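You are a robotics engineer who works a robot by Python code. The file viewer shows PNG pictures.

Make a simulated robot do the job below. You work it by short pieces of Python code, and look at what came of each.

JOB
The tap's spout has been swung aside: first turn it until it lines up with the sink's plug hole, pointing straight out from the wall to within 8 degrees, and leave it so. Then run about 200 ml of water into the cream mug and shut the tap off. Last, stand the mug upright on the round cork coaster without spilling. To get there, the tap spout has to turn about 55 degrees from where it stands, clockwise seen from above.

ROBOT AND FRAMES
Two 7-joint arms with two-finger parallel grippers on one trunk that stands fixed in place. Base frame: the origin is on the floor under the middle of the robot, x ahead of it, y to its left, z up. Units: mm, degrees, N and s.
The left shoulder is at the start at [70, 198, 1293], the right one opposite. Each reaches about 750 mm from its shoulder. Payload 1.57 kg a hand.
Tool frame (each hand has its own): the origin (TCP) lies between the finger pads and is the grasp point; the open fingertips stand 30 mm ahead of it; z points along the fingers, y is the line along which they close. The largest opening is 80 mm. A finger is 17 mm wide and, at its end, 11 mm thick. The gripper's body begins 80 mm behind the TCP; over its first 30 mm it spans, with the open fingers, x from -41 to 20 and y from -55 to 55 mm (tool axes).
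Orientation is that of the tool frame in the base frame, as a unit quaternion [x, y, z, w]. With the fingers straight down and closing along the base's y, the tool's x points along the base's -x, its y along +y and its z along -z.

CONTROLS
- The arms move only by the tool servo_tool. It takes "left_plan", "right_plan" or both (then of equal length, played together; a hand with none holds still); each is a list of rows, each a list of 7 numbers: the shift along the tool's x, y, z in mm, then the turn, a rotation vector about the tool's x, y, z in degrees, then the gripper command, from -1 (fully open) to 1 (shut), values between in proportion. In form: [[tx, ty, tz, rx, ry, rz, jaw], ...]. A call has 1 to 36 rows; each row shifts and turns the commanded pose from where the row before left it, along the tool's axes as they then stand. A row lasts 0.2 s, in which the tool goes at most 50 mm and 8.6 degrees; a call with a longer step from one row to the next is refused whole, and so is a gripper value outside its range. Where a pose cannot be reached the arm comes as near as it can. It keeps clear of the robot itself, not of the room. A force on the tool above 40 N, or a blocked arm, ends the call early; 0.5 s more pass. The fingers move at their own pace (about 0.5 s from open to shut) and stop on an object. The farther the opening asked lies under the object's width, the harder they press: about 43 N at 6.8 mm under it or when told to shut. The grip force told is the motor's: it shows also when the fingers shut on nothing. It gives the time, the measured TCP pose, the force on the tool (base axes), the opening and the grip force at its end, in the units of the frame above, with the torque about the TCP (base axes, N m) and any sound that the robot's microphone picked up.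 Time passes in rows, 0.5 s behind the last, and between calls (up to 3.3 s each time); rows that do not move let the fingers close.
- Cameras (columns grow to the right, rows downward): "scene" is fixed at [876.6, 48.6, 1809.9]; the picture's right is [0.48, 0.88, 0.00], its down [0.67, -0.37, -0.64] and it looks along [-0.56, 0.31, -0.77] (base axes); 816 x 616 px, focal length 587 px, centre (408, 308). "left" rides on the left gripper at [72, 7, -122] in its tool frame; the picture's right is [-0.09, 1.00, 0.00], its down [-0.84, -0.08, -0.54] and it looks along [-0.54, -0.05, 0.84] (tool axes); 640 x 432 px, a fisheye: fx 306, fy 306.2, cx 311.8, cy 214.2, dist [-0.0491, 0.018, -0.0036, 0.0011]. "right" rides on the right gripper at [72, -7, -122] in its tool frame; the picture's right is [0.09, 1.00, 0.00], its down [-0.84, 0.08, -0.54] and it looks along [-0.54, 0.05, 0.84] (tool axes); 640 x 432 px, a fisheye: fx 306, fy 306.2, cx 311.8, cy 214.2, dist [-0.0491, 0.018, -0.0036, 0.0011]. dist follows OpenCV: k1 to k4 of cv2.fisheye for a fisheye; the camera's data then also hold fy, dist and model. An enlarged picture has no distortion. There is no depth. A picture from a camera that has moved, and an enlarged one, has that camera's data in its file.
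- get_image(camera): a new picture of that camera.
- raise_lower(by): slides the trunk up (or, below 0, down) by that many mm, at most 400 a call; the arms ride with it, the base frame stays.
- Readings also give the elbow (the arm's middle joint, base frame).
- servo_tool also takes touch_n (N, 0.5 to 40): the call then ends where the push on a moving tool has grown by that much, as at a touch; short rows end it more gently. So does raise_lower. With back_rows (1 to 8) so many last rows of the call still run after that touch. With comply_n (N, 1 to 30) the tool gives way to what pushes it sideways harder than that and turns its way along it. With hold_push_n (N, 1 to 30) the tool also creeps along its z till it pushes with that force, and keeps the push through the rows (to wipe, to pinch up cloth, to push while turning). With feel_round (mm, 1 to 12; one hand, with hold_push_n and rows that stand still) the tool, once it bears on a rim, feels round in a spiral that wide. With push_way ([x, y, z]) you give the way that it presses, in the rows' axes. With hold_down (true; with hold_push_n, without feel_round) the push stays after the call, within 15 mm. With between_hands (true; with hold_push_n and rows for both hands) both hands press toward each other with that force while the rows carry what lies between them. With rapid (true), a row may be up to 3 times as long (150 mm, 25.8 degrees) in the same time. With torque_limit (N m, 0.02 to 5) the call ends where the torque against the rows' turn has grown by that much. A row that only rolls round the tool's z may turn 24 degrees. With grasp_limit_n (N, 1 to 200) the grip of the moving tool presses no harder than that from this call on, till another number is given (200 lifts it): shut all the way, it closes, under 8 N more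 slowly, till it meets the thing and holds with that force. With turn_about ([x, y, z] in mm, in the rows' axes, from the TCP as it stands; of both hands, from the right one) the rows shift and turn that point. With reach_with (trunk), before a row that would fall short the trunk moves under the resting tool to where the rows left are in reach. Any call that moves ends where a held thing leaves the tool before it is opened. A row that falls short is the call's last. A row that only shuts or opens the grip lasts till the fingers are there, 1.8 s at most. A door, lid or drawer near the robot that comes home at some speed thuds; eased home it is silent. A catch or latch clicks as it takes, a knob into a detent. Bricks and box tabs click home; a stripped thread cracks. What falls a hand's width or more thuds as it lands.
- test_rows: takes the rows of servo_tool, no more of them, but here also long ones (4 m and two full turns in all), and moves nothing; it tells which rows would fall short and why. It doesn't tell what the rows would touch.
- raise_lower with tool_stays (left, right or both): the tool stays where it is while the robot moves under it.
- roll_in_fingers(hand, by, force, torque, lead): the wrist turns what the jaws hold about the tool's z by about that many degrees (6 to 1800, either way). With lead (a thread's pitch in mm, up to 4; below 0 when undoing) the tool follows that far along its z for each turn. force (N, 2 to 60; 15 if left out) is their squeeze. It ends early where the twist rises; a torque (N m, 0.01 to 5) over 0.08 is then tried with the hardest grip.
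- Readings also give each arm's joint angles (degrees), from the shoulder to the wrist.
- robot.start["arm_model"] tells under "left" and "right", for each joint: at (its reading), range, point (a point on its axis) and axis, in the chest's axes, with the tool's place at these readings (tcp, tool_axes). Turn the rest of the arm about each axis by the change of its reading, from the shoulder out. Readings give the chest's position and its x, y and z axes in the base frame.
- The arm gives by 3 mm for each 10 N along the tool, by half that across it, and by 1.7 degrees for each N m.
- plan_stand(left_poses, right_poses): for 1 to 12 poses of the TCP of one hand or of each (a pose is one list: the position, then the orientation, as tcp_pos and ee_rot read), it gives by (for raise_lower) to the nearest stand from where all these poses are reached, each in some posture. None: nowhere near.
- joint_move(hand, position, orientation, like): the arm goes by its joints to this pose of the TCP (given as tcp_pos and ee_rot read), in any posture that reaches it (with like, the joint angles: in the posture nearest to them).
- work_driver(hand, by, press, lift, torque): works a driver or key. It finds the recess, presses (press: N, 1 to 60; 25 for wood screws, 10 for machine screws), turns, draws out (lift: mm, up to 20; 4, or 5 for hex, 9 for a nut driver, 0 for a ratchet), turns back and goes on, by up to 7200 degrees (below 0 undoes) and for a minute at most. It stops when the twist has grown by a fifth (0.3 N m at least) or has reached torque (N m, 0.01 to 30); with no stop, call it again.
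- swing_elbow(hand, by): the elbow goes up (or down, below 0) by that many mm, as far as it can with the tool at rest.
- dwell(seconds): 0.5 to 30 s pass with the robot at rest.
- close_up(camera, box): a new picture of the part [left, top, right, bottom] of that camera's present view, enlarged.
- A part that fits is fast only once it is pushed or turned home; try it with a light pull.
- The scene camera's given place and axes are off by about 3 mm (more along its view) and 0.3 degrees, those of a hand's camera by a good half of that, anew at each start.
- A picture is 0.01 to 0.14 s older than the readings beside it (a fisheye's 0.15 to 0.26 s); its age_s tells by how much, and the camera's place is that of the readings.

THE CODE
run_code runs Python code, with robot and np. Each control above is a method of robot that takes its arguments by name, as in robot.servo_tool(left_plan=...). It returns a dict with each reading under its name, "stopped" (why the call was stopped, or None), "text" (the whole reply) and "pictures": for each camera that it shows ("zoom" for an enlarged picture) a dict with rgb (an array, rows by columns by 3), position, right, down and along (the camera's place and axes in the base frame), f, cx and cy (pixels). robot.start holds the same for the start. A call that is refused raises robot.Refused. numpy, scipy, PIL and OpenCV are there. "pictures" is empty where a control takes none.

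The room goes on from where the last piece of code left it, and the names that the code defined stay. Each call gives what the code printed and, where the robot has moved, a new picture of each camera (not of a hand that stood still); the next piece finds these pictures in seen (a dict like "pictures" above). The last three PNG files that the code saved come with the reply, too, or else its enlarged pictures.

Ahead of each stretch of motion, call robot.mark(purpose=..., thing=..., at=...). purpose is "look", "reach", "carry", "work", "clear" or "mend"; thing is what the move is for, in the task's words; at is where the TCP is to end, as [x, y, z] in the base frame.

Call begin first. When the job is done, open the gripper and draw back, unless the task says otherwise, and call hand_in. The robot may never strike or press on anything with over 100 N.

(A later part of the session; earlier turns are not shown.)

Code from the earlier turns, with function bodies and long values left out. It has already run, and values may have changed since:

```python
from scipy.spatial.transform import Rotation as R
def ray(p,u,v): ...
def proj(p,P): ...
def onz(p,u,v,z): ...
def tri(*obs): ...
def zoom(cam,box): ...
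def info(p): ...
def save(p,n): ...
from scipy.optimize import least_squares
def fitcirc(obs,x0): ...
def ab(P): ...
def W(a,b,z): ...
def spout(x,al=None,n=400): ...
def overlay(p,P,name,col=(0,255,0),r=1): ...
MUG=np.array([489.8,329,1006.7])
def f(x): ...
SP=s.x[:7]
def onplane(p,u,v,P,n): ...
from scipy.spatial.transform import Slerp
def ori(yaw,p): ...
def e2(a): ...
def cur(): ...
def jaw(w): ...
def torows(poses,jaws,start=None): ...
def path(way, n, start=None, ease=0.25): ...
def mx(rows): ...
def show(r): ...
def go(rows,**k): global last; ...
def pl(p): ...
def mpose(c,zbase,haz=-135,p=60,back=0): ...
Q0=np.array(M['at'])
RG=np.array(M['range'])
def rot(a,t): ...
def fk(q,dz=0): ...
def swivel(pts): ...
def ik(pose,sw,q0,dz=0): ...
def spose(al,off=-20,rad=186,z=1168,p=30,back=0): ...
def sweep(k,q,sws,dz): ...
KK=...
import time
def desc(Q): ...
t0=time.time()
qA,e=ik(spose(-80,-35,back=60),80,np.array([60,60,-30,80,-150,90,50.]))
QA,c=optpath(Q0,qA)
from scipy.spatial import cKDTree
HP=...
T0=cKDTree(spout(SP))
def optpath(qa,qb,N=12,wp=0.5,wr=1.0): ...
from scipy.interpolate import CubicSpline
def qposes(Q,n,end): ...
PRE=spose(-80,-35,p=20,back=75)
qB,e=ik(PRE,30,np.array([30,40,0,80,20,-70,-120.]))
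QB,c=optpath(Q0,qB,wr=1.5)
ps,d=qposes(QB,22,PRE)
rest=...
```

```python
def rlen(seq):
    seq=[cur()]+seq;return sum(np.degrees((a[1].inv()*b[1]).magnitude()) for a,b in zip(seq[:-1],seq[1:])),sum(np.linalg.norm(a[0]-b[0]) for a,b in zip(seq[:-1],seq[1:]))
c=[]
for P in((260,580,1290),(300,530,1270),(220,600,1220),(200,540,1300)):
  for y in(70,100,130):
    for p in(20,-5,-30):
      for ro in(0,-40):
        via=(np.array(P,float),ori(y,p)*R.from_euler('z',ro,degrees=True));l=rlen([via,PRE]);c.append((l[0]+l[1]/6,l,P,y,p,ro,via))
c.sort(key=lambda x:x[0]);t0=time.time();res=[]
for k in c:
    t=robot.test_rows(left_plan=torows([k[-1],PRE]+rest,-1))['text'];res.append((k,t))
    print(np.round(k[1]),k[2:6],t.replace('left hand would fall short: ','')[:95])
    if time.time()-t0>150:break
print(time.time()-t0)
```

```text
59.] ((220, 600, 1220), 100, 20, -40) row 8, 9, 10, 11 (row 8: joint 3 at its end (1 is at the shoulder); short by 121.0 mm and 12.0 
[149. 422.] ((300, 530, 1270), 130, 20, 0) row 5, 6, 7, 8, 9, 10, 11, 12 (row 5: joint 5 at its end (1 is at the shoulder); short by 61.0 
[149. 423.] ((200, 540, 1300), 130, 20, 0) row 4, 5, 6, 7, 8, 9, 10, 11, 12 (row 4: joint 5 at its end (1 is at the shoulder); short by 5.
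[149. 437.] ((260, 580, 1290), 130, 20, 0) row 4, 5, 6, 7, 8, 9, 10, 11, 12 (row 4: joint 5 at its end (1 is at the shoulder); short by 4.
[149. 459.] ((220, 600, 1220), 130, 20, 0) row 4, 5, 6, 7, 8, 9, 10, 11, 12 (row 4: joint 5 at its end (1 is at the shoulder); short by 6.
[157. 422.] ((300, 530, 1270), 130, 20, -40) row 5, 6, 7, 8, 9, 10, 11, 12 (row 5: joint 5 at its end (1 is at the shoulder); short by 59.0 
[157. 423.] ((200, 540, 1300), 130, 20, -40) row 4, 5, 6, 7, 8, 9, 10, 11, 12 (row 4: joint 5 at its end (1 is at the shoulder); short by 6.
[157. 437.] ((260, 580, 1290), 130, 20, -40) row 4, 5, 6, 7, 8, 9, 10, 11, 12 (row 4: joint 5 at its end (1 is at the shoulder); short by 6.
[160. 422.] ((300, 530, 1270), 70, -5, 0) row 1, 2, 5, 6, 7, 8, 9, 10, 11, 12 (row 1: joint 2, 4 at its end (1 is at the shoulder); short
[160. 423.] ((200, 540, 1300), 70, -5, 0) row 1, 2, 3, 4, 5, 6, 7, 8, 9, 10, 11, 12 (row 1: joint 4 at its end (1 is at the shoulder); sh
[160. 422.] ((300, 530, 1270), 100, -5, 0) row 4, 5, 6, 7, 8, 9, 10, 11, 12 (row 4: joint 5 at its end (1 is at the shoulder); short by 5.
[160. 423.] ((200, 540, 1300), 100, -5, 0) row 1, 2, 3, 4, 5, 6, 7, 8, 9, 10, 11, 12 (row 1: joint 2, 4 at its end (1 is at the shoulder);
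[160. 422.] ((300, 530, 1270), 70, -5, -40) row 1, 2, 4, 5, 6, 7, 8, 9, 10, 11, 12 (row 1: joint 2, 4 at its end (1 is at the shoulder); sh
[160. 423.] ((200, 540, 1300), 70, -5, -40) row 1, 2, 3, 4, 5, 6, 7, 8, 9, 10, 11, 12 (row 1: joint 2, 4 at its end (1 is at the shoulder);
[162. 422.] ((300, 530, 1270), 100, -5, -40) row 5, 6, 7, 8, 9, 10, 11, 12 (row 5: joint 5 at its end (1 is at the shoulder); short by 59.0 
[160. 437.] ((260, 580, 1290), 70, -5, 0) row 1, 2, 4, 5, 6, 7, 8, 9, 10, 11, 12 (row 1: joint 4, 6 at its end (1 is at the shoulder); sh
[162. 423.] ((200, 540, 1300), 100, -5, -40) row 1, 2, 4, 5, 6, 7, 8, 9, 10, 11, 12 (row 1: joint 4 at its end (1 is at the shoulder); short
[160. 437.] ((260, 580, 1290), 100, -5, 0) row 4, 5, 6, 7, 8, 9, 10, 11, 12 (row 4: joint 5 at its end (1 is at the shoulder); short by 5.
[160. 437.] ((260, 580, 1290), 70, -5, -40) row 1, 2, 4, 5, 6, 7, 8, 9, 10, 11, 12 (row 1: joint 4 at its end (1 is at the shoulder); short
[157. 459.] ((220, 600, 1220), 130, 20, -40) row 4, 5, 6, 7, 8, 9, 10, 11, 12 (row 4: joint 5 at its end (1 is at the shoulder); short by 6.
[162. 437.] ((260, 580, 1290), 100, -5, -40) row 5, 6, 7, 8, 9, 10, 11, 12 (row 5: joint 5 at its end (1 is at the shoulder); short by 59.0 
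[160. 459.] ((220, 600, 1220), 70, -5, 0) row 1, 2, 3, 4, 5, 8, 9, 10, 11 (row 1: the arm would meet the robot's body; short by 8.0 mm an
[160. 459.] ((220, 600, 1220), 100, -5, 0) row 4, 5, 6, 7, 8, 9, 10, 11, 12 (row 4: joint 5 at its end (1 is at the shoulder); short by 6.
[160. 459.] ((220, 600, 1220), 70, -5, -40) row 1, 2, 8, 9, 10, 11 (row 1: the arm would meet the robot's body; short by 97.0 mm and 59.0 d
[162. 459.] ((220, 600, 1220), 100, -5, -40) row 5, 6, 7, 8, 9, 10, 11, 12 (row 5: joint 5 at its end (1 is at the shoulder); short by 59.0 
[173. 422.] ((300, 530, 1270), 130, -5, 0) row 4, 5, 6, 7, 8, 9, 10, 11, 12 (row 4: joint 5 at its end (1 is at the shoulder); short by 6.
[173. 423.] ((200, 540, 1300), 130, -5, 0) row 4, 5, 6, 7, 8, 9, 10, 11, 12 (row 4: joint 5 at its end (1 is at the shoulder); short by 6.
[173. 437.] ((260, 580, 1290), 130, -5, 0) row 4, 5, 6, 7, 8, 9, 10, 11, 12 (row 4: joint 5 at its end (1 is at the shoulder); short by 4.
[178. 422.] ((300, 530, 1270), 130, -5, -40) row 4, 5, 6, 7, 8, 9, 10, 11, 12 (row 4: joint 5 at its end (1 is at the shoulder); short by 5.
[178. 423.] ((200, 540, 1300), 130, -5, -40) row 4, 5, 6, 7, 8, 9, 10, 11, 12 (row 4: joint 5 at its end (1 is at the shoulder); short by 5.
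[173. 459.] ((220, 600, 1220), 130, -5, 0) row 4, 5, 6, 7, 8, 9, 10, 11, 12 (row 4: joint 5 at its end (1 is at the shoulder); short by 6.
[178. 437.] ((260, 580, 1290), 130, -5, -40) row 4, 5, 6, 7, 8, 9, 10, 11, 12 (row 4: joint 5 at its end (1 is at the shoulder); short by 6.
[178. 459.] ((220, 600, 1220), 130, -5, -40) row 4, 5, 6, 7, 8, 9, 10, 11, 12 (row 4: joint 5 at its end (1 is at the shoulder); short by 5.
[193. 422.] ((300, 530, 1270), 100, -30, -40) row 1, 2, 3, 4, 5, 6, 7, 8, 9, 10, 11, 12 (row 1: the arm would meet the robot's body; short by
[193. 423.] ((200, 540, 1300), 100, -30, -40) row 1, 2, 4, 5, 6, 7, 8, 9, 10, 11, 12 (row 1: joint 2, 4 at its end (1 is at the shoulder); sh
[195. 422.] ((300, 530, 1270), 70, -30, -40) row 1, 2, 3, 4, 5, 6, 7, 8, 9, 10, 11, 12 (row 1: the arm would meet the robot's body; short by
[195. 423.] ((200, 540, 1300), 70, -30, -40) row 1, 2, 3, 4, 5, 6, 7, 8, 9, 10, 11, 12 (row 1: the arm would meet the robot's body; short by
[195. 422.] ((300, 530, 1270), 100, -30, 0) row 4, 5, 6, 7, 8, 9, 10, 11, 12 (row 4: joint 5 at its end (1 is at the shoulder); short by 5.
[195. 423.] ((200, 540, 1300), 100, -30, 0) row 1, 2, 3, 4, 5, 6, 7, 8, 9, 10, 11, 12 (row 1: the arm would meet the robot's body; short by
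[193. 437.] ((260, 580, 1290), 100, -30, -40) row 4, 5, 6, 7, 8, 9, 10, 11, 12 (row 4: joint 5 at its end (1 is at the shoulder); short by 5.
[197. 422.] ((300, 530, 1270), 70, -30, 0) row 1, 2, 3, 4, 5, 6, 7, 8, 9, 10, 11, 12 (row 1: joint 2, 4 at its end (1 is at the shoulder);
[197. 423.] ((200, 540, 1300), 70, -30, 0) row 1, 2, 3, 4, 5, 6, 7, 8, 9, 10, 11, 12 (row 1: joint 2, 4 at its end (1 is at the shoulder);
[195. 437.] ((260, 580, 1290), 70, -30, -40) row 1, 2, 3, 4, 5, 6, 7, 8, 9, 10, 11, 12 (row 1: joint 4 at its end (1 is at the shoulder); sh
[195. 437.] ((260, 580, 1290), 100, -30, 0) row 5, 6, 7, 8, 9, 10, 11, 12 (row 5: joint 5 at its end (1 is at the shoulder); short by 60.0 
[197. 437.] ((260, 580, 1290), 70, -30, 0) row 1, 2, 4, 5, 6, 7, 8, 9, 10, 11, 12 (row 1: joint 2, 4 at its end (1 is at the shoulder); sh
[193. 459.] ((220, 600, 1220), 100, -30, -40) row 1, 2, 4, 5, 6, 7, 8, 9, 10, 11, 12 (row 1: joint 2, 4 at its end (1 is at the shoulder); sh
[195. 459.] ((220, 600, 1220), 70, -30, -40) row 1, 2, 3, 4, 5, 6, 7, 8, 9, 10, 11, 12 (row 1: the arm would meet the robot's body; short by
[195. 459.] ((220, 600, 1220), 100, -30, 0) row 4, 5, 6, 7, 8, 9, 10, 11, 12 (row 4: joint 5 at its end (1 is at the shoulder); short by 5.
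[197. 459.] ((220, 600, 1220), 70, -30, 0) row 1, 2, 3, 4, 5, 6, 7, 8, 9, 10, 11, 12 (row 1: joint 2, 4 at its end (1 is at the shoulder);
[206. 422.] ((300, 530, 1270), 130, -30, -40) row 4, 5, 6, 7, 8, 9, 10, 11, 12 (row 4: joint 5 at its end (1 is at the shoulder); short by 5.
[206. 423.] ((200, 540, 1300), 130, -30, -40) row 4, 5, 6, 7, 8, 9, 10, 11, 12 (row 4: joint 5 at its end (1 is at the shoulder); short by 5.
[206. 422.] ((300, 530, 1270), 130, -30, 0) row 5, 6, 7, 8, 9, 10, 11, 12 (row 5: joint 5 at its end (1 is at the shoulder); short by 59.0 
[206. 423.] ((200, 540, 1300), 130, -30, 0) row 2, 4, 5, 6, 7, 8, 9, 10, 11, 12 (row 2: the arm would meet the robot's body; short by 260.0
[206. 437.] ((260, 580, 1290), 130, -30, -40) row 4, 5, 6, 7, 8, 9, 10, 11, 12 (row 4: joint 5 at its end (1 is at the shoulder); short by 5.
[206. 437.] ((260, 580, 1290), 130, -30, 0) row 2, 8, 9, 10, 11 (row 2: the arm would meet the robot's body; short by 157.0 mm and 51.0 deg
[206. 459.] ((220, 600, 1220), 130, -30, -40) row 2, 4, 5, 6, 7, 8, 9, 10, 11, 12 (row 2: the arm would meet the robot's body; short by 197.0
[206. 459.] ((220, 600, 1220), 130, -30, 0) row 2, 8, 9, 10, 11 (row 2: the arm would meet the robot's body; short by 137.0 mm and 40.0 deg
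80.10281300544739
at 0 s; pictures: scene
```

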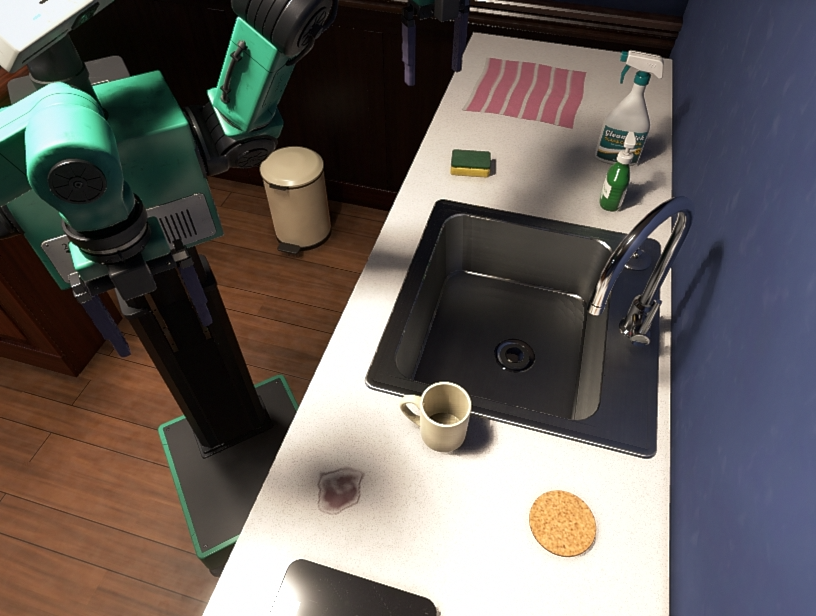

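```python
print([ (k[2:6],t) for k,t in res if 'every' in t])
def optpath(qa,qb,Qi,wp=0.5,wr=1.0,j2min=8,j4max=115):
    N=len(Qi)-1
    def f(x):
        Q=np.vstack([qa,x.reshape(-1,7),qb]);F=[fk(q) for q in Q]
        P=np.array([p[0][-1] for p in F]);Rr=R.from_matrix([p[1] for p in F])
        cl=[max(0,70-T0.query(p[0][-1]+HP@p[1].T)[0].min()) for p in F[1:-1]]
        return np.r_[np.diff(Q,axis=0).ravel(),wp*np.diff(P,axis=0).ravel(),wr*(Rr[:-1].inv()*Rr[1:]).as_rotvec(degrees=True).ravel(),cl,0.5*np.diff(Q,2,axis=0).ravel(),wp*np.diff(P,2,axis=0).ravel()]
    lo=RG[:,0]+5;hi=RG[:,1]-10;lo[1]=j2min;hi[3]=j4max
    x0=np.clip(Qi[1:-1],lo+.1,hi-.1).ravel()
    s=least_squares(f,x0,bounds=(np.tile(lo,N-1),np.tile(hi,N-1)),max_nfev=60)
    return np.vstack([qa,s.x.reshape(-1,7),qb]),s.cost
mid=np.array([50,15,60,100,0,30,-40.])
Qi=np.vstack([np.linspace(Q0,mid,7),np.linspace(mid,qB,7)[1:]])
cands={}
for wp,wr in((0.5,1),(0.4,2),(0.25,1),(0.25,2),(0.4,4),(0.15,1.5)):
    Q,c=optpath(Q0,qB,Qi,wp,wr);ps,d=qposes(Q,22,PRE);cands[wp,wr]=Q
    print(wp,wr,np.round(rlen(ps)),robot.test_rows(left_plan=torows(ps+rest,-1))['text'][:170])
    desc(Q[3:10:3])
```

```text
[]
0.5 1 [376. 473.] left hand would fall short: row 20, 21, 22, 23, 24, 25, 26 (row 20: the arm would meet the robot's body; short by 13.0 mm and 8.0 degrees; another posture of the arm reac
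[75.  8. 62. 82. 12. 93.  7.] el [ 309.  259. 1242.] wr [ 369.  539. 1309.] tcp [ 161.  547. 1336.] yaw/pitch [178.  -8.] sw -67.0
[ 19.   8.  55.  91.  -7.  58. -41.] el [ 164.  257. 1067.] wr [ 270.  522. 1126.] tcp [ 287.  572. 1329.] yaw/pitch [ 71. -76.] sw -16.0
[ -3.  14.  38. 114. -26. -13. -82.] el [  80.  274. 1054.] wr [ 261.  444. 1203.] tcp [ 412.  572. 1273.] yaw/pitch [ 40. -19.] sw 10.0
0.4 2 [304. 720.] left hand would fall short: row 20, 21, 22, 23, 24, 25 (row 20: the arm would meet the robot's body; short by 23.0 mm and 14.0 degrees; another posture of the arm reaches
[ 85.  21.  59. 103.  -1. 105.   3.] el [ 295.  311. 1289.] wr [ 172.  552. 1398.] tcp [  26.  405. 1364.] yaw/pitch [-135.    9.] sw -75.0
[ 17.  20.  68. 101. -28.  95. -59.] el [ 147.  307. 1080.] wr [ 160.  553. 1234.] tcp [ 188.  413. 1389.] yaw/pitch [-79. -47.] sw -14.0
[-13.  16.  45. 113. -39.  20. -98.] el [  36.  286. 1060.] wr [ 221.  462. 1194.] tcp [ 395.  506. 1303.] yaw/pitch [ 14. -31.] sw 20.0
0.25 1 [362. 628.] left hand would fall short: row 20, 21, 22, 23, 24, 25, 26 (row 20: the arm would meet the robot's body; short by 28.0 mm and 11.0 degrees; another posture of the arm rea
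[86.  9. 60. 91.  3. 92.  3.] el [ 313.  262. 1289.] wr [ 301.  539. 1382.] tcp [  95.  500. 1381.] yaw/pitch [-169.    0.] sw -75.0
[ 35.   8.  56. 100. -16.  55. -47.] el [ 222.  256. 1102.] wr [ 274.  514. 1227.] tcp [ 240.  534. 1433.] yaw/pitch [149. -79.] sw -30.0
[ 10.  16.  37. 114. -28. -14. -88.] el [ 133.  285. 1066.] wr [ 278.  443. 1261.] tcp [ 409.  569. 1365.] yaw/pitch [ 44. -30.] sw 2.0
0.25 2 [ 271. 1108.] left hand would fall short: row 20, 21, 22, 23, 24, 25 (row 20: the arm would meet the robot's body; short by 28.0 mm and 11.0 degrees; another posture of the arm reaches
[ 93.  33.  41. 115.  -8. 105.  -3.] el [ 269.  349. 1326.] wr [  56.  477. 1477.] tcp [ -14.  300. 1390.] yaw/pitch [-112.   24.] sw -76.0
[ 24.  41.  49. 114. -46.  81. -63.] el [ 157.  378. 1140.] wr [ 186.  459. 1416.] tcp [ 259.  273. 1482.] yaw/pitch [-69. -18.] sw -2.0
[  -7.   39.   23.  115.  -45.   -1. -100.] el [  74.  364. 1104.] wr [ 311.  389. 1266.] tcp [ 498.  397. 1361.] yaw/pitch [  2. -27.] sw 36.0
0.4 4 [ 254. 1065.] left hand would fall short: row 20, 21, 22, 23, 24, 25 (row 20: the arm would meet the robot's body; short by 5.0 mm and 3.0 degrees; another posture of the arm reaches t
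[105.  49.  32. 115.  -5. 105.  -7.] el [ 213.  396. 1357.] wr [ -41.  446. 1492.] tcp [ -52.  268. 1381.] yaw/pitch [-94.  32.] sw -84.0
[ 16.  46.  74. 115. -49.  98. -63.] el [ 120.  398. 1149.] wr [  76.  474. 1423.] tcp [ 202.  308. 1446.] yaw/pitch [-53.  -6.] sw -12.0
[ -27.   31.   46.  115.  -52.   13. -101.] el [  -7.  343. 1103.] wr [ 227.  451. 1231.] tcp [ 425.  477. 1295.] yaw/pitch [  8. -18.] sw 40.0
0.15 1.5 [ 266. 1373.] left hand would fall short: row 20, 21, 22, 23, 24, 25, 26 (row 20: the arm would meet the robot's body; short by 26.0 mm and 7.0 degrees; another posture of the arm reac
[100.  37.  30. 115. -11. 105.  -4.] el [ 253.  361. 1349.] wr [  28.  442. 1515.] tcp [ -19.  267. 1409.] yaw/pitch [-105.   30.] sw -78.0
[ 46.  63.  17. 110. -44.  63. -59.] el [ 166.  424. 1237.] wr [ 225.  382. 1516.] tcp [ 299.  189. 1557.] yaw/pitch [-69. -11.] sw 20.0
[ 14.  57.  -0. 107. -38. -13. -95.] el [ 131.  407. 1167.] wr [ 373.  358. 1317.] tcp [ 564.  354. 1403.] yaw/pitch [ -1. -24.] sw 49.0
at 0 s; pictures: scene
```

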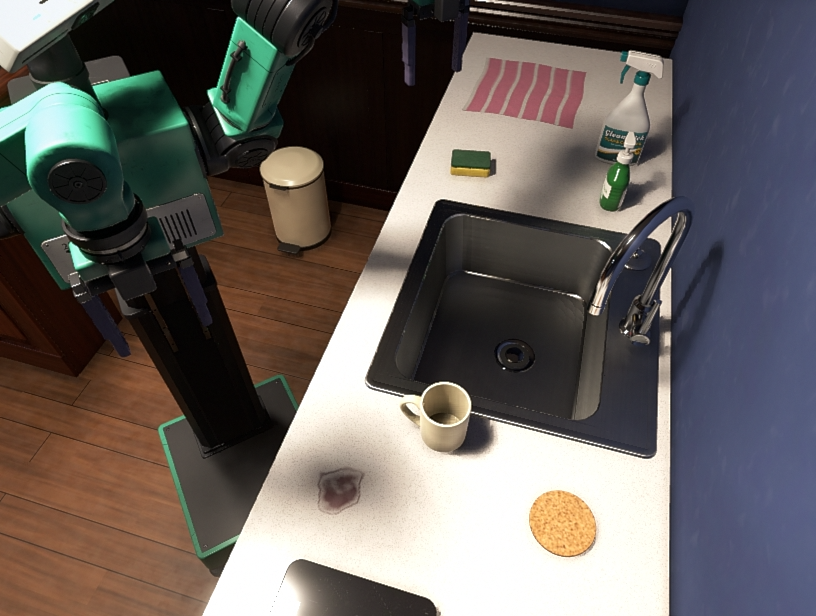

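```python
from scipy.optimize import minimize
def leg(qa,qb,n=10):
    F=[fk(q) for q in np.linspace(qa,qb,n+1)];P=np.array([p[0][-1] for p in F]);Rr=R.from_matrix([p[1] for p in F])
    u=P[-1]-P[0];t=np.clip((P-P[0])@u/(u@u),0,1);dev=np.linalg.norm(P-P[0]-np.outer(t,u),axis=1).max()
    cl=min(T0.query(p[0][-1]+HP@p[1].T)[0].min() for p in F)
    return np.array([np.linalg.norm(np.diff(P,axis=0),axis=1).sum(),np.degrees((Rr[:-1].inv()*Rr[1:]).magnitude()).sum(),np.abs(qb-qa).max(),dev,min(P[0,2],P[-1,2])-P[:,2].min(),cl,P[:,2].min()])
PRE2=spose(-80,-35,p=20,back=115)
qE,e=ik(PRE2,45,np.array([30,40,0,80,20,-70,-120.]));print(qE,PRE2[0])
def cost(q):
    c=0
    for l in(leg(Q0,q),leg(q,qE)):
        c+=l[0]/3+l[1]+l[2]*.3+3*max(0,l[3]-140)+3*max(0,l[4]-20)+3*max(0,88-l[5])+max(0,1120-l[6])
    return c
best=[]
for m in([120,30,60,100,10,-30,40],[90,20,60,100,10,0,0],[110,5,70,110,20,10,20]):
    s=minimize(cost,np.array(m,float),method='Powell',bounds=[(a+8,b-8) for a,b in [RG[0],(-5,147),RG[2],(30,135),RG[4],RG[5],RG[6]]],options={'maxfev':2500});best.append((s.fun,s.x));print(s.fun,s.x,leg(Q0,s.x),leg(s.x,qE))
    s=minimize(cost,s.x,method='Nelder-Mead',bounds=[(a+8,b-8) for a,b in [RG[0],(-5,147),RG[2],(30,135),RG[4],RG[5],RG[6]]],options={'maxfev':1500});best.append((s.fun,s.x));print(s.fun,s.x,leg(Q0,s.x),leg(s.x,qE))
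qV=min(best,key=lambda x:x[0])[1]
desc(np.vstack([np.linspace(Q0,qV,5),np.linspace(qV,qE,7)[1:]]))
```

```text
[  14.69   48.41  -10.55  114.83  -17.26  -99.37 -110.19] [ 463.63  482.39 1207.33]
920.1643834982561 [ 59.22  29.96  69.66  96.11  28.3  -34.1  -69.43] [ 462.68  248.58  124.1   140.      5.58  241.22 1317.66] [ 545.39  178.86   80.21  139.99    0.     56.2  1207.33]
794.5800822750173 [ 10.01  27.1   79.86 127.   -10.67 -45.2  -98.82] [ 339.25  320.1   153.48   98.52   20.    360.52 1303.23] [ 565.38   98.52   90.41  112.03    0.     87.58 1207.33]
795.9864827837866 [ 27.15   3.    66.69 117.27 -56.41  11.21 -51.59] [ 436.61  277.21  122.02  138.25    5.19  256.67 1318.04] [ 467.16  114.98  110.59  129.4     0.     77.08 1207.33]
776.9912410798779 [  0.56   8.89  85.48 127.   -65.07   3.45 -13.08] [ 299.98  282.52  148.61  101.02   17.34  343.19 1305.89] [ 536.2   123.33  102.82  119.49    0.     82.34 1207.33]
790.566304511115 [ 17.96   3.    57.46 127.   -28.75  18.46 -51.38] [ 406.25  245.4   131.21  128.27    6.22  285.08 1317.01] [ 476.33  138.19  117.83  132.8     0.     75.31 1207.33]
778.1394798208931 [ 10.24   3.    86.42 127.   -57.74  10.15 -21.4 ] [ 267.63  274.79  138.93   87.83   16.55  333.19 1306.68] [ 562.62  127.19  109.52  139.26    0.     79.71 1207.33]
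[149.   9.  60. 100.  31.  90.  55.] el [ 183.  261. 1509.] wr [  76.  535. 1533.] tcp [  76.  535. 1323.] yaw/pitch [60. 90.] sw -141.0
[112.   9.  66. 106.   7.  68.  38.] el [ 291.  263. 1395.] wr [ 184.  534. 1418.] tcp [  -5.  529. 1328.] yaw/pitch [-178.   26.] sw -105.0
[ 75.   9.  73. 113. -17.  47.  21.] el [ 307.  264. 1238.] wr [ 175.  515. 1302.] tcp [   2.  542. 1416.] yaw/pitch [171. -33.] sw -74.0
[ 38.   9.  79. 120. -41.  25.   4.] el [ 223.  264. 1105.] wr [ 111.  483. 1255.] tcp [  72.  575. 1440.] yaw/pitch [113. -62.] sw -39.0
[  1.   9.  85. 127. -65.   3. -13.] el [  75.  265. 1051.] wr [  65.  447. 1273.] tcp [  88.  587. 1427.] yaw/pitch [ 81. -47.] sw -1.0
[  3.  15.  69. 125. -57. -14. -29.] el [  92.  290. 1060.] wr [ 129.  453. 1295.] tcp [ 146.  607. 1437.] yaw/pitch [ 83. -43.] sw -0.0
[  5.  22.  53. 123. -49. -31. -45.] el [ 107.  313. 1073.] wr [ 193.  443. 1315.] tcp [ 230.  614. 1431.] yaw/pitch [ 78. -33.] sw 5.0
[  8.  29.  37. 121. -41. -48. -62.] el [ 120.  333. 1087.] wr [ 253.  417. 1329.] tcp [ 325.  599. 1406.] yaw/pitch [ 68. -22.] sw 12.0
[ 10.  35.  21. 119. -33. -65. -78.] el [ 130.  351. 1103.] wr [ 307.  380. 1330.] tcp [ 409.  562. 1358.] yaw/pitch [61. -8.] sw 22.0
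[ 12.  42.   5. 117. -25. -82. -94.] el [ 137.  367. 1119.] wr [ 350.  340. 1314.] tcp [ 460.  517. 1287.] yaw/pitch [58.  7.] sw 33.0
[  15.   48.  -11.  115.  -17.  -99. -110.] el [ 140.  382. 1136.] wr [ 380.  304. 1279.] tcp [ 464.  482. 1207.] yaw/pitch [65. 20.] sw 45.0
at 0 s; pictures: none, as the robot has not moved
```

```python
cands={}
for sw in(45,65):
  qB,e=ik(PRE,sw,np.array([30,40,0,80,20,-70,-120.]))
  for wp,wr,j2 in((0.5,1.5,10),(0.6,2,10),(0.8,3,10),(1,5,10),(0.6,2,20),(1.2,3,15)):
    Q,c=optpath(Q0,qB,QB,wp,wr,j2min=j2,j4max=125);ps,d=qposes(Q,22,PRE);cands[sw,wp,wr,j2]=Q
    print(sw,wp,wr,j2,np.round(rlen(ps)),robot.test_rows(left_plan=torows(ps+rest,-1))['text'][:150])
```

```text
45 0.5 1.5 10 [342. 482.] left hand would fall short: row 19, 20, 21, 22, 23, 24, 25 (row 19: the arm would meet the robot's body; short by 18.0 mm and 10.0 degrees; another po
45 0.6 2 10 [331. 503.] left hand would fall short: row 19, 20, 21, 22, 23, 24, 25 (row 19: the arm would meet the robot's body; short by 25.0 mm and 14.0 degrees; another po
45 0.8 3 10 [318. 556.] left hand would fall short: row 19, 21, 22, 23, 24, 25 (row 19: the arm would meet the robot's body; short by 16.0 mm and 7.0 degrees; another posture
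45 1 5 10 [282. 800.] left hand would fall short: row 19, 21, 22, 23, 24, 25 (row 19: the arm would meet the robot's body; short by 16.0 mm and 7.0 degrees; another posture
45 0.6 2 20 [329. 508.] left hand would fall short: row 20, 21, 22, 23, 24, 25 (row 20: the arm would meet the robot's body; short by 3.0 mm and 2.0 degrees; another posture 
45 1.2 3 15 [339. 438.] left hand would fall short: row 20, 21, 22, 23, 24, 25 (row 20: the arm would meet the robot's body; short by 6.0 mm and 4.0 degrees; another posture 
65 0.5 1.5 10 [345. 488.] left hand would fall short: row 20, 21, 22, 23, 24, 25 (row 20: the arm would meet the robot's body; short by 16.0 mm and 10.0 degrees; another postur
65 0.6 2 10 [332. 507.] left hand would fall short: row 20, 21, 22, 23, 24, 25 (row 20: the arm would meet the robot's body; short by 8.0 mm and 5.0 degrees; another posture 
65 0.8 3 10 [319. 559.] left hand would fall short: row 20, 21, 22, 23, 24, 25 (row 20: the arm would meet the robot's body; short by 6.0 mm and 4.0 degrees; another posture 
65 1 5 10 [282. 808.] left hand would fall short: row 20, 21, 22, 23, 24, 25 (row 20: the arm would meet the robot's body; short by 26.0 mm and 13.0 degrees; another postur
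65 0.6 2 20 [330. 511.] left hand would fall short: row 20, 21, 22, 23, 24, 25 (row 20: joint 5 at its end (1 is at the shoulder); short by 6.0 mm and 4.0 degrees; another po
65 1.2 3 15 [339. 441.] left hand would fall short: row 21, 22, 23, 24, 25 (row 21: joint 5 at its end (1 is at the shoulder); short by 31.0 mm and 16.0 degrees; another post
at 0 s; pictures: scene
```

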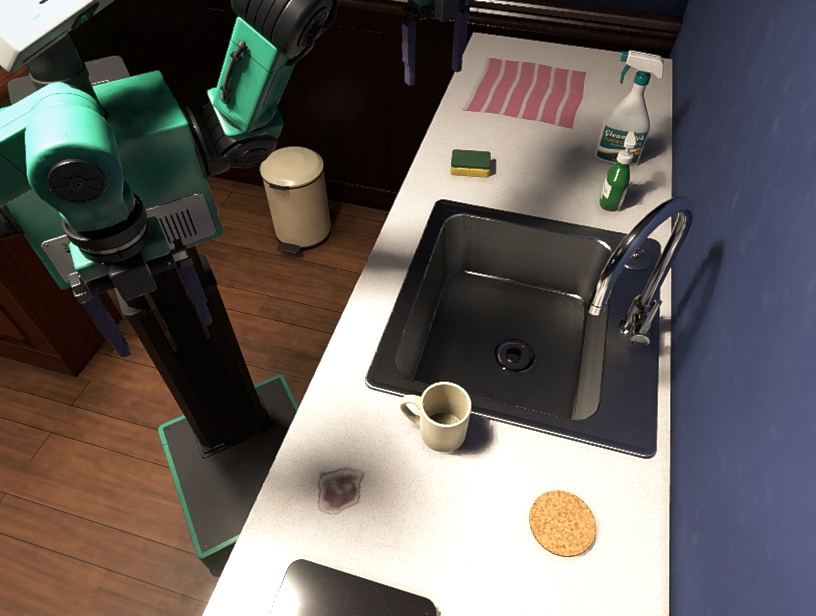

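```python
def cost(q):
    l=leg(Q0,q);pts,Rm=fk(q)
    c=l[0]/2+l[1]*.7+3*max(0,l[3]-175)+3*max(0,l[4]-25)+3*max(0,110-l[5])
    c+=np.linalg.norm(pts[-1]-PRE[0])/2+.7*np.degrees((R.from_matrix(Rm).inv()*PRE[1]).magnitude())
    return c+10*max(0,28-swivel(pts))
bd=[(-45,120),(15,100),(-60,110),(40,128),(-45,45),(-95,-40),(-150,0)]
best=[]
for m in([0,30,70,120,-10,-45,-100],[-15,35,50,120,-30,-50,-100],[-20,60,90,100,0,-50,-90]):
    x=np.array(m,float)
    for it in range(2):
        s=minimize(cost,x,method='Nelder-Mead',bounds=bd,options={'maxfev':1500});x=s.x
    best.append((s.fun,s.x));print(s.fun,s.x,leg(Q0,s.x))
qV=min(best,key=lambda x:x[0])[1]
desc(np.linspace(Q0,qV,9))
```

```text
635.238027116274 [ -45.     15.     96.39  127.07   45.    -40.01 -140.66] [ 248.67  376.08  195.32   49.18   14.18  276.45 1291.18]
635.2330140408227 [ -45.     15.     96.41  127.03   45.    -40.   -140.36] [ 248.26  375.86  195.02   48.82   14.14  276.34 1291.17]
635.4035559349725 [ -45.     15.     95.81  128.     45.    -40.   -139.64] [ 258.5   374.9   194.3    57.62   14.96  278.53 1291.36]
[149.   9.  60. 100.  31.  90.  55.] el [ 183.  261. 1509.] wr [  76.  535. 1533.] tcp [  76.  535. 1323.] yaw/pitch [60. 90.] sw -141.0
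[125.  10.  64. 103.  32.  74.  30.] el [ 262.  265. 1442.] wr [ 170.  544. 1478.] tcp [  68.  577. 1298.] yaw/pitch [162.  59.] sw -115.0
[101.  10.  69. 106.  34.  57.   6.] el [ 305.  269. 1348.] wr [ 221.  549. 1393.] tcp [  49.  614. 1291.] yaw/pitch [159.  29.] sw -94.0
[ 76.  11.  73. 110.  36.  41. -18.] el [ 305.  273. 1244.] wr [ 222.  551. 1303.] tcp [  35.  646. 1301.] yaw/pitch [153.   1.] sw -74.0
[ 52.  12.  78. 113.  38.  25. -43.] el [ 262.  277. 1151.] wr [ 182.  549. 1233.] tcp [  34.  672. 1318.] yaw/pitch [140. -24.] sw -53.0
[ 28.  13.  83. 117.  40.   9. -67.] el [ 184.  281. 1085.] wr [ 116.  545. 1198.] tcp [  47.  691. 1333.] yaw/pitch [115. -40.] sw -30.0
[  4.  13.  87. 120.  41.  -8. -92.] el [  86.  284. 1057.] wr [  47.  537. 1205.] tcp [  67.  701. 1335.] yaw/pitch [ 83. -38.] sw -6.0
[ -21.   14.   92.  124.   43.  -24. -116.] el [ -14.  287. 1074.] wr [  -2.  527. 1247.] tcp [  82.  703. 1323.] yaw/pitch [ 64. -21.] sw 17.0
[ -45.   15.   96.  127.   45.  -40. -140.] el [ -98.  290. 1130.] wr [ -19.  513. 1308.] tcp [  83.  697. 1305.] yaw/pitch [61.  1.] sw 39.0
at 0 s; pictures: none, as the robot has not moved
```

```python
def tot(q):
    l=leg(Q0,q);pts,Rm=fk(q)
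    return l,np.linalg.norm(pts[-1]-PRE[0]),np.degrees((R.from_matrix(Rm).inv()*PRE[1]).magnitude()),swivel(pts)
def cost(q):
    l,d,a,sw=tot(q)
    return (l[0]+d)*w+(l[1]+a)+3*max(0,l[3]-170)+3*max(0,l[4]-25)+3*max(0,110-l[5])+10*max(0,15-sw)
bd=[(-45,120),(8,100),(-60,110),(40,132),(-60,45),(-95,-20),(-150,0)]
for w in(0.15,0.3,0.6):
    x=np.array([-11,15,55,122,-30,-22,-100.])
    for it in range(2):
        s=minimize(cost,x,method='Nelder-Mead',bounds=bd,options={'maxfev':1500});x=s.x
    print(w,x,tot(x));desc(np.linspace(Q0,x,5)[1:])
for x in([-11,12,35,122,-30,-15,-100],[-12,15,60,128,0,-20,-110],[4,8,56,97,-23,67,-69],[-7,10,50,115,-26,41,-82]):
    x=np.array(x,float);print(x,tot(x),leg(x,qE))
```

```text
0.15 [ -45.      8.     86.33  132.     24.56  -20.   -111.56] (array([ 240.93,  348.52,  194.17,   66.96,   23.04,  290.85, 1300.2 ]), np.float64(416.2898083312618), np.float64(52.39801146733614), np.float64(42.37129846496173))
[101.   9.  66. 108.  29.  62.  13.] el [ 307.  262. 1349.] wr [ 220.  538. 1404.] tcp [  41.  585. 1303.] yaw/pitch [165.  29.] sw -93.0
[ 52.   8.  73. 116.  28.  35. -28.] el [ 267.  262. 1150.] wr [ 196.  531. 1248.] tcp [  35.  624. 1345.] yaw/pitch [150. -28.] sw -52.0
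[  4.   8.  80. 124.  26.   7. -70.] el [  90.  261. 1051.] wr [  78.  513. 1203.] tcp [  85.  651. 1361.] yaw/pitch [ 87. -49.] sw -5.0
[ -45.    8.   86.  132.   25.  -20. -112.] el [-101.  261. 1120.] wr [   5.  487. 1277.] tcp [ 112.  661. 1324.] yaw/pitch [ 59. -13.] sw 42.0
0.3 [ -45.      8.     86.45  131.91   33.2   -20.   -118.81] (array([ 246.65,  349.64,  194.17,   69.6 ,   15.22,  284.59, 1298.34]), np.float64(407.0073220653572), np.float64(52.07938232337855), np.float64(42.78751134103244))
[101.   9.  66. 108.  31.  62.  11.] el [ 307.  262. 1349.] wr [ 221.  538. 1405.] tcp [  47.  589. 1300.] yaw/pitch [164.  30.] sw -93.0
[ 52.   8.  73. 116.  32.  35. -32.] el [ 267.  262. 1150.] wr [ 200.  532. 1247.] tcp [  38.  631. 1337.] yaw/pitch [149. -25.] sw -52.0
[  4.   8.  80. 124.  33.   7. -75.] el [  90.  261. 1051.] wr [  81.  517. 1199.] tcp [  86.  656. 1356.] yaw/pitch [ 88. -48.] sw -5.0
[ -45.    8.   86.  132.   33.  -20. -119.] el [-101.  261. 1120.] wr [   4.  492. 1270.] tcp [ 119.  663. 1314.] yaw/pitch [ 56. -12.] sw 43.0
0.6 [ -38.32    8.     86.29  129.73   45.    -20.   -130.36] (array([ 243.43,  348.02,  187.49,   65.45,    0.  ,  271.72, 1293.96]), np.float64(401.670071642651), np.float64(57.149449964734615), np.float64(37.14144807634497))
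[102.   9.  66. 107.  34.  62.   8.] el [ 305.  262. 1356.] wr [ 222.  539. 1412.] tcp [  57.  597. 1297.] yaw/pitch [161.  33.] sw -94.0
[ 55.   8.  73. 115.  38.  35. -38.] el [ 275.  262. 1162.] wr [ 213.  536. 1253.] tcp [  47.  644. 1323.] yaw/pitch [147. -19.] sw -55.0
[  9.   8.  80. 122.  41.   7. -84.] el [ 111.  261. 1053.] wr [  99.  524. 1188.] tcp [  88.  670. 1339.] yaw/pitch [ 94. -46.] sw -10.0
[ -38.    8.   86.  130.   45.  -20. -130.] el [ -79.  261. 1101.] wr [   5.  505. 1245.] tcp [ 123.  672. 1294.] yaw/pitch [ 55. -13.] sw 37.0
[ -11.   12.   35.  122.  -30.  -15. -100.] (array([ 806.39,  327.75,  160.17,  242.74,    0.  ,   89.11, 1267.22]), np.float64(102.38582289508761), np.float64(58.64321393067466), np.float64(15.825597725281593)) [ 156.72   61.74   84.37   43.29    0.     47.69 1207.33]
[ -12.   15.   60.  128.    0.  -20. -110.] (array([ 515.7 ,  326.97,  164.66,  155.43,    7.97,  219.06, 1315.26]), np.float64(277.37223047484304), np.float64(67.35048529752095), np.float64(14.741310069268964)) [ 319.67   77.04   79.37   55.14    0.     49.22 1207.33]
[  4.   8.  56.  97. -23.  67. -69.] (array([ 377.77,  236.74,  145.17,  103.65,    0.  ,  194.23, 1316.77]), np.float64(222.31296464024703), np.float64(123.706207035021), np.float64(-1.7889725816190507)) [ 407.35  128.4   166.37  139.32    0.     50.35 1207.33]
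[ -7.  10.  50. 115. -26.  41. -82.] (array([ 511.39,  261.13,  156.17,  146.68,    1.81,  200.64, 1321.42]), np.float64(227.00089644321594), np.float64(103.76360309888904), np.float64(10.376164987075393)) [ 334.24  108.85  140.37  106.15    0.     58.33 1207.33]
at 0 s; pictures: none, as the robot has not moved
```

```python
qV=np.array([-32,14,76,127,28,-28,-122.]);print(tot(qV));desc(np.linspace(Q0,qV,5)[1:])
pts,Rm=fk(qV);l=tot(qV)[0]
assert l[3]<160 and l[5]>180
robot.mark(purpose='reach',thing="the tap's spout",at=[float(v) for v in spose(-80)[0]])
try:
    last=robot.joint_move(hand='left',position=[float(v) for v in pts[-1]],orientation=[float(v) for v in R.from_matrix(Rm).as_quat()],like=qV.tolist())
    show(last)
    print(robot.test_rows(left_plan=torows([PRE]+rest,-1))['text'])
except robot.Refused as e: print('refused',e)
```

```text
(array([ 391.19,  350.77,  181.17,  117.3 ,    0.  ,  257.43, 1264.8 ]), np.float64(342.3005886766548), np.float64(52.41993689292168), np.float64(32.14510951936394))
[104.  10.  64. 106.  30.  60.  10.] el [ 302.  267. 1363.] wr [ 208.  540. 1426.] tcp [  34.  596. 1323.] yaw/pitch [162.  29.] sw -94.0
[ 59.  11.  68. 113.  29.  31. -34.] el [ 280.  274. 1177.] wr [ 213.  538. 1290.] tcp [  57.  642. 1384.] yaw/pitch [146. -27.] sw -55.0
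[ 13.  13.  72. 120.  29.   2. -78.] el [ 133.  279. 1064.] wr [ 134.  528. 1222.] tcp [ 153.  671. 1375.] yaw/pitch [ 83. -47.] sw -13.0
[ -32.   14.   76.  127.   28.  -28. -122.] el [ -49.  285. 1090.] wr [  63.  512. 1242.] tcp [ 187.  679. 1265.] yaw/pitch [53. -6.] sw 32.0
t 3.8 stop None tcp [186.0, 679.3, 1265.0] ab [ 611.86  348.82 1265.  ] F [0.3, 0.7, -0.5] T [0.0, -0.01, 0.02] open 79.9 0.0 
  q [149.1, 31.2, 104.1, 125.7, 161.2, 88.6, -106.7] elbow [180.9, 351.4, 1459.9] chest [2.1, 2.0, 1292.4] None
left hand would fall short: row 1, 2, 3, 4, 5, 7, 8, 9, 10, 11 (row 1: joint 1, 5 at its end (1 is at the shoulder); short by 271.0 mm and 41.0 degrees; another posture of the arm reaches the last pose; with reach_with the robot looks for a place from which the rows are in reach)
at 4 s; pictures: scene, left
```

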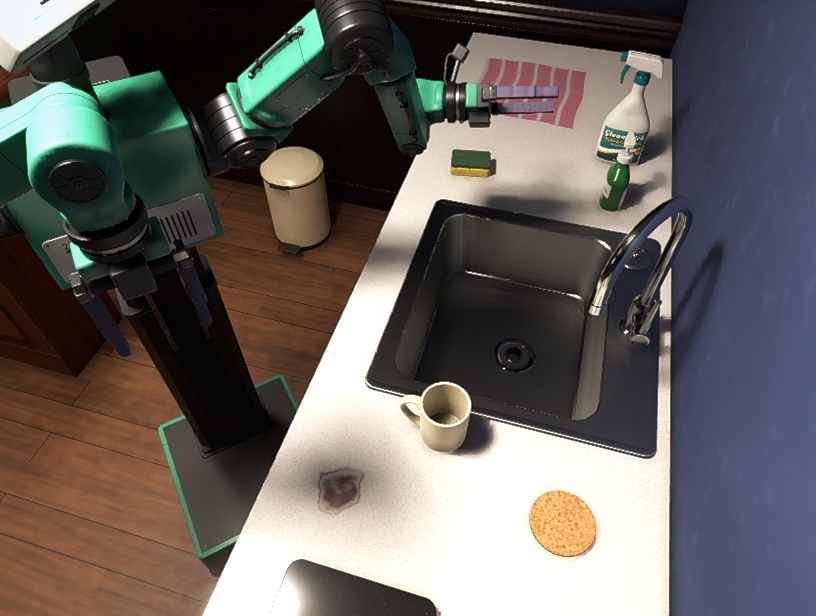

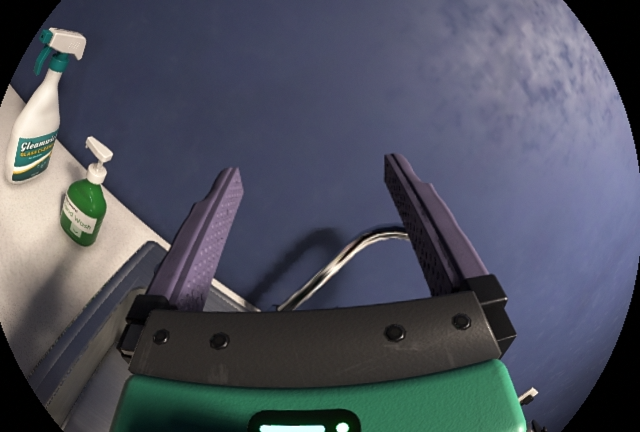

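```python
print(last['text'])
def qn(): return np.array(last['left_joint angles'],float)
for o in sweep(cur(),qn(),range(-150,80,15),0): print(o)
```

```text
time_s: 3.8
left_tcp_pos: [186.0, 679.3, 1265.0]
left_ee_rot: [0.433, 0.508, 0.743, -0.048]
left_ft_force: [0.3, 0.7, -0.5]
left_torque: [0.0, -0.01, 0.02]
left_opening: 79.9
left_grasp_force: 0.0
left_joint angles: [149.1, 31.2, 104.1, 125.7, 161.2, 88.6, -106.7]
left_elbow: [180.9, 351.4, 1459.9]
right_tcp_pos: [391.1, 3.8, 1302.5]
right_ee_rot: [-0.001, 1.0, -0.001, -0.001]
right_ft_force: [-0.7, 0.2, -0.3]
right_torque: [-0.02, -0.05, -0.01]
right_opening: 80.1
right_grasp_force: 0.2
right_joint angles: [116.9, 19.6, -75.5, 96.5, 119.4, -108.6, 85.2]
right_elbow: [285.9, -256.6, 1409.7]
trunk travel left (down, up): [-867.0, 73.0]
chest position: [2.1, 2.0, 1292.4]
chest axes: [[1.0, 0.0, -0.0018], [0.0, 1.0, -0.0014], [0.0018, 0.0014, 1.0]]
(-150, [150, 32, 104, 125, 161, 88, -108], 0)
(-135, [139, 32, 105, 124, 164, 92, -99], 6)
(-120, [133, 32, 104, 123, 164, 94, -93], 17)
(-105, [127, 32, 103, 122, 164, 96, -87], 28)
(-90, [122, 31, 102, 122, 164, 97, -82], 40)
(-75, [117, 31, 100, 121, 164, 98, -77], 51)
(-60, [112, 31, 99, 121, 164, 98, -72], 63)
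(-45, [107, 30, 97, 121, 164, 99, -67], 75)
(-30, [102, 29, 96, 121, 164, 99, -61], 87)
(-15, [97, 28, 94, 121, 164, 98, -55], 99)
(0, [90, 27, 91, 122, 164, 96, -47], 110)
(15, [79, 23, 87, 124, 164, 92, -32], 121)
(30, [150, 32, 104, 125, 161, 88, -108], 180)
(45, [170, 34, 108, 126, 163, 81, -128], 145)
(60, [170, 33, 107, 126, 162, 80, -127], 130)
(75, [170, 33, 106, 127, 161, 80, -126], 115)
at 4 s; pictures: none, as the robot has not moved
```

```python
qc=qn()
for nm,k in(('PRE2',PRE2),('mid',(np.array([370,545,1215.]),ori(45,10))),('mid2',(np.array([390,500,1170.]),ori(45,15)))):
  print(nm,T0.query(k[0]+k[1].apply(HP))[0].min())
  for fam,q0 in(('B',[15,48,-11,115,-17,-99,-110]),('A',[15,60,-11,110,-150,90,60])):
    q=np.array(q0,float)
    for sw in range(90,-151,-30):
        q2,e=ik(k,sw,q)
        if e<1: q=q2;print('  ',fam,sw,q.round(),leg(qc,q,20).round())
```

```text
PRE2 93.97187802292972
   B 90 [  92.   84. -106.  122.   15.  -98.  -74.] [2312.  402.  210.  739.    0.   94. 1207.]
   B 60 [  16.   62.  -18.  117.   -6. -101.  -98.] [1928.  414.  190.  546.   26.   80. 1181.]
   B 30 [  16.   35.   -4.  113.  -28.  -95. -122.] [1675.  415.  189.  453.   22.   69. 1185.]
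   B 0 [  22.    8.    9.  109.  -47.  -81. -141.] [1389.  415.  209.  358.   15.   63. 1192.]
   B -30 [  33.  -17.   26.  107.  -64.  -62. -156.] [1090.  414.  225.  259.   16.   56. 1191.]
   A 90 [  71.   83.  -62.  114. -159.   98.   83.] [1653.  417.  321.  566.   53.   94. 1154.]
mid 99.1903006546266
   B 60 [ -50.   40.   45.  135.  -11.  -53. -111.] [1526.  400.  199.  395.   80.   99. 1135.]
   B 30 [ -22.   23.   37.  136.   -8.  -56. -143.] [1363.  399.  171.  347.   62.   99. 1153.]
   A 60 [ -46.   39.   69.  133. -159.   53.   43.] [1703.  409.  320.  496.  174.   99. 1041.]
   A 30 [ -19.   21.   63.  132. -157.   56.   12.] [1618.  402.  318.  464.  161.   99. 1054.]
   A 0 [   4.    3.   65.  132. -158.   60.  -18.] [1537.  397.  319.  431.  153.   99. 1062.]
   A -30 [  28.  -13.   75.  133. -160.   64.  -46.] [1475.  395.  321.  404.  152.   99. 1063.]
   A -60 [  57.  -23.   92.  134. -164.   66.  -74.] [1435.  392.  325.  390.  148.   99. 1067.]
mid2 112.04026268844244
   B 60 [ -45.   44.   31.  136.  -17.  -62. -106.] [1640.  403.  195.  417.   23.   95. 1147.]
   B 30 [ -23.   21.   25.  135.  -18.  -60. -135.] [1444.  403.  180.  356.    5.   98. 1165.]
   B 0 [  -4.   -1.   28.  135.  -19.  -59. -165.] [1225.  405.  180.  285.    0.  106. 1170.]
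at 4 s; pictures: none, as the robot has not moved
```

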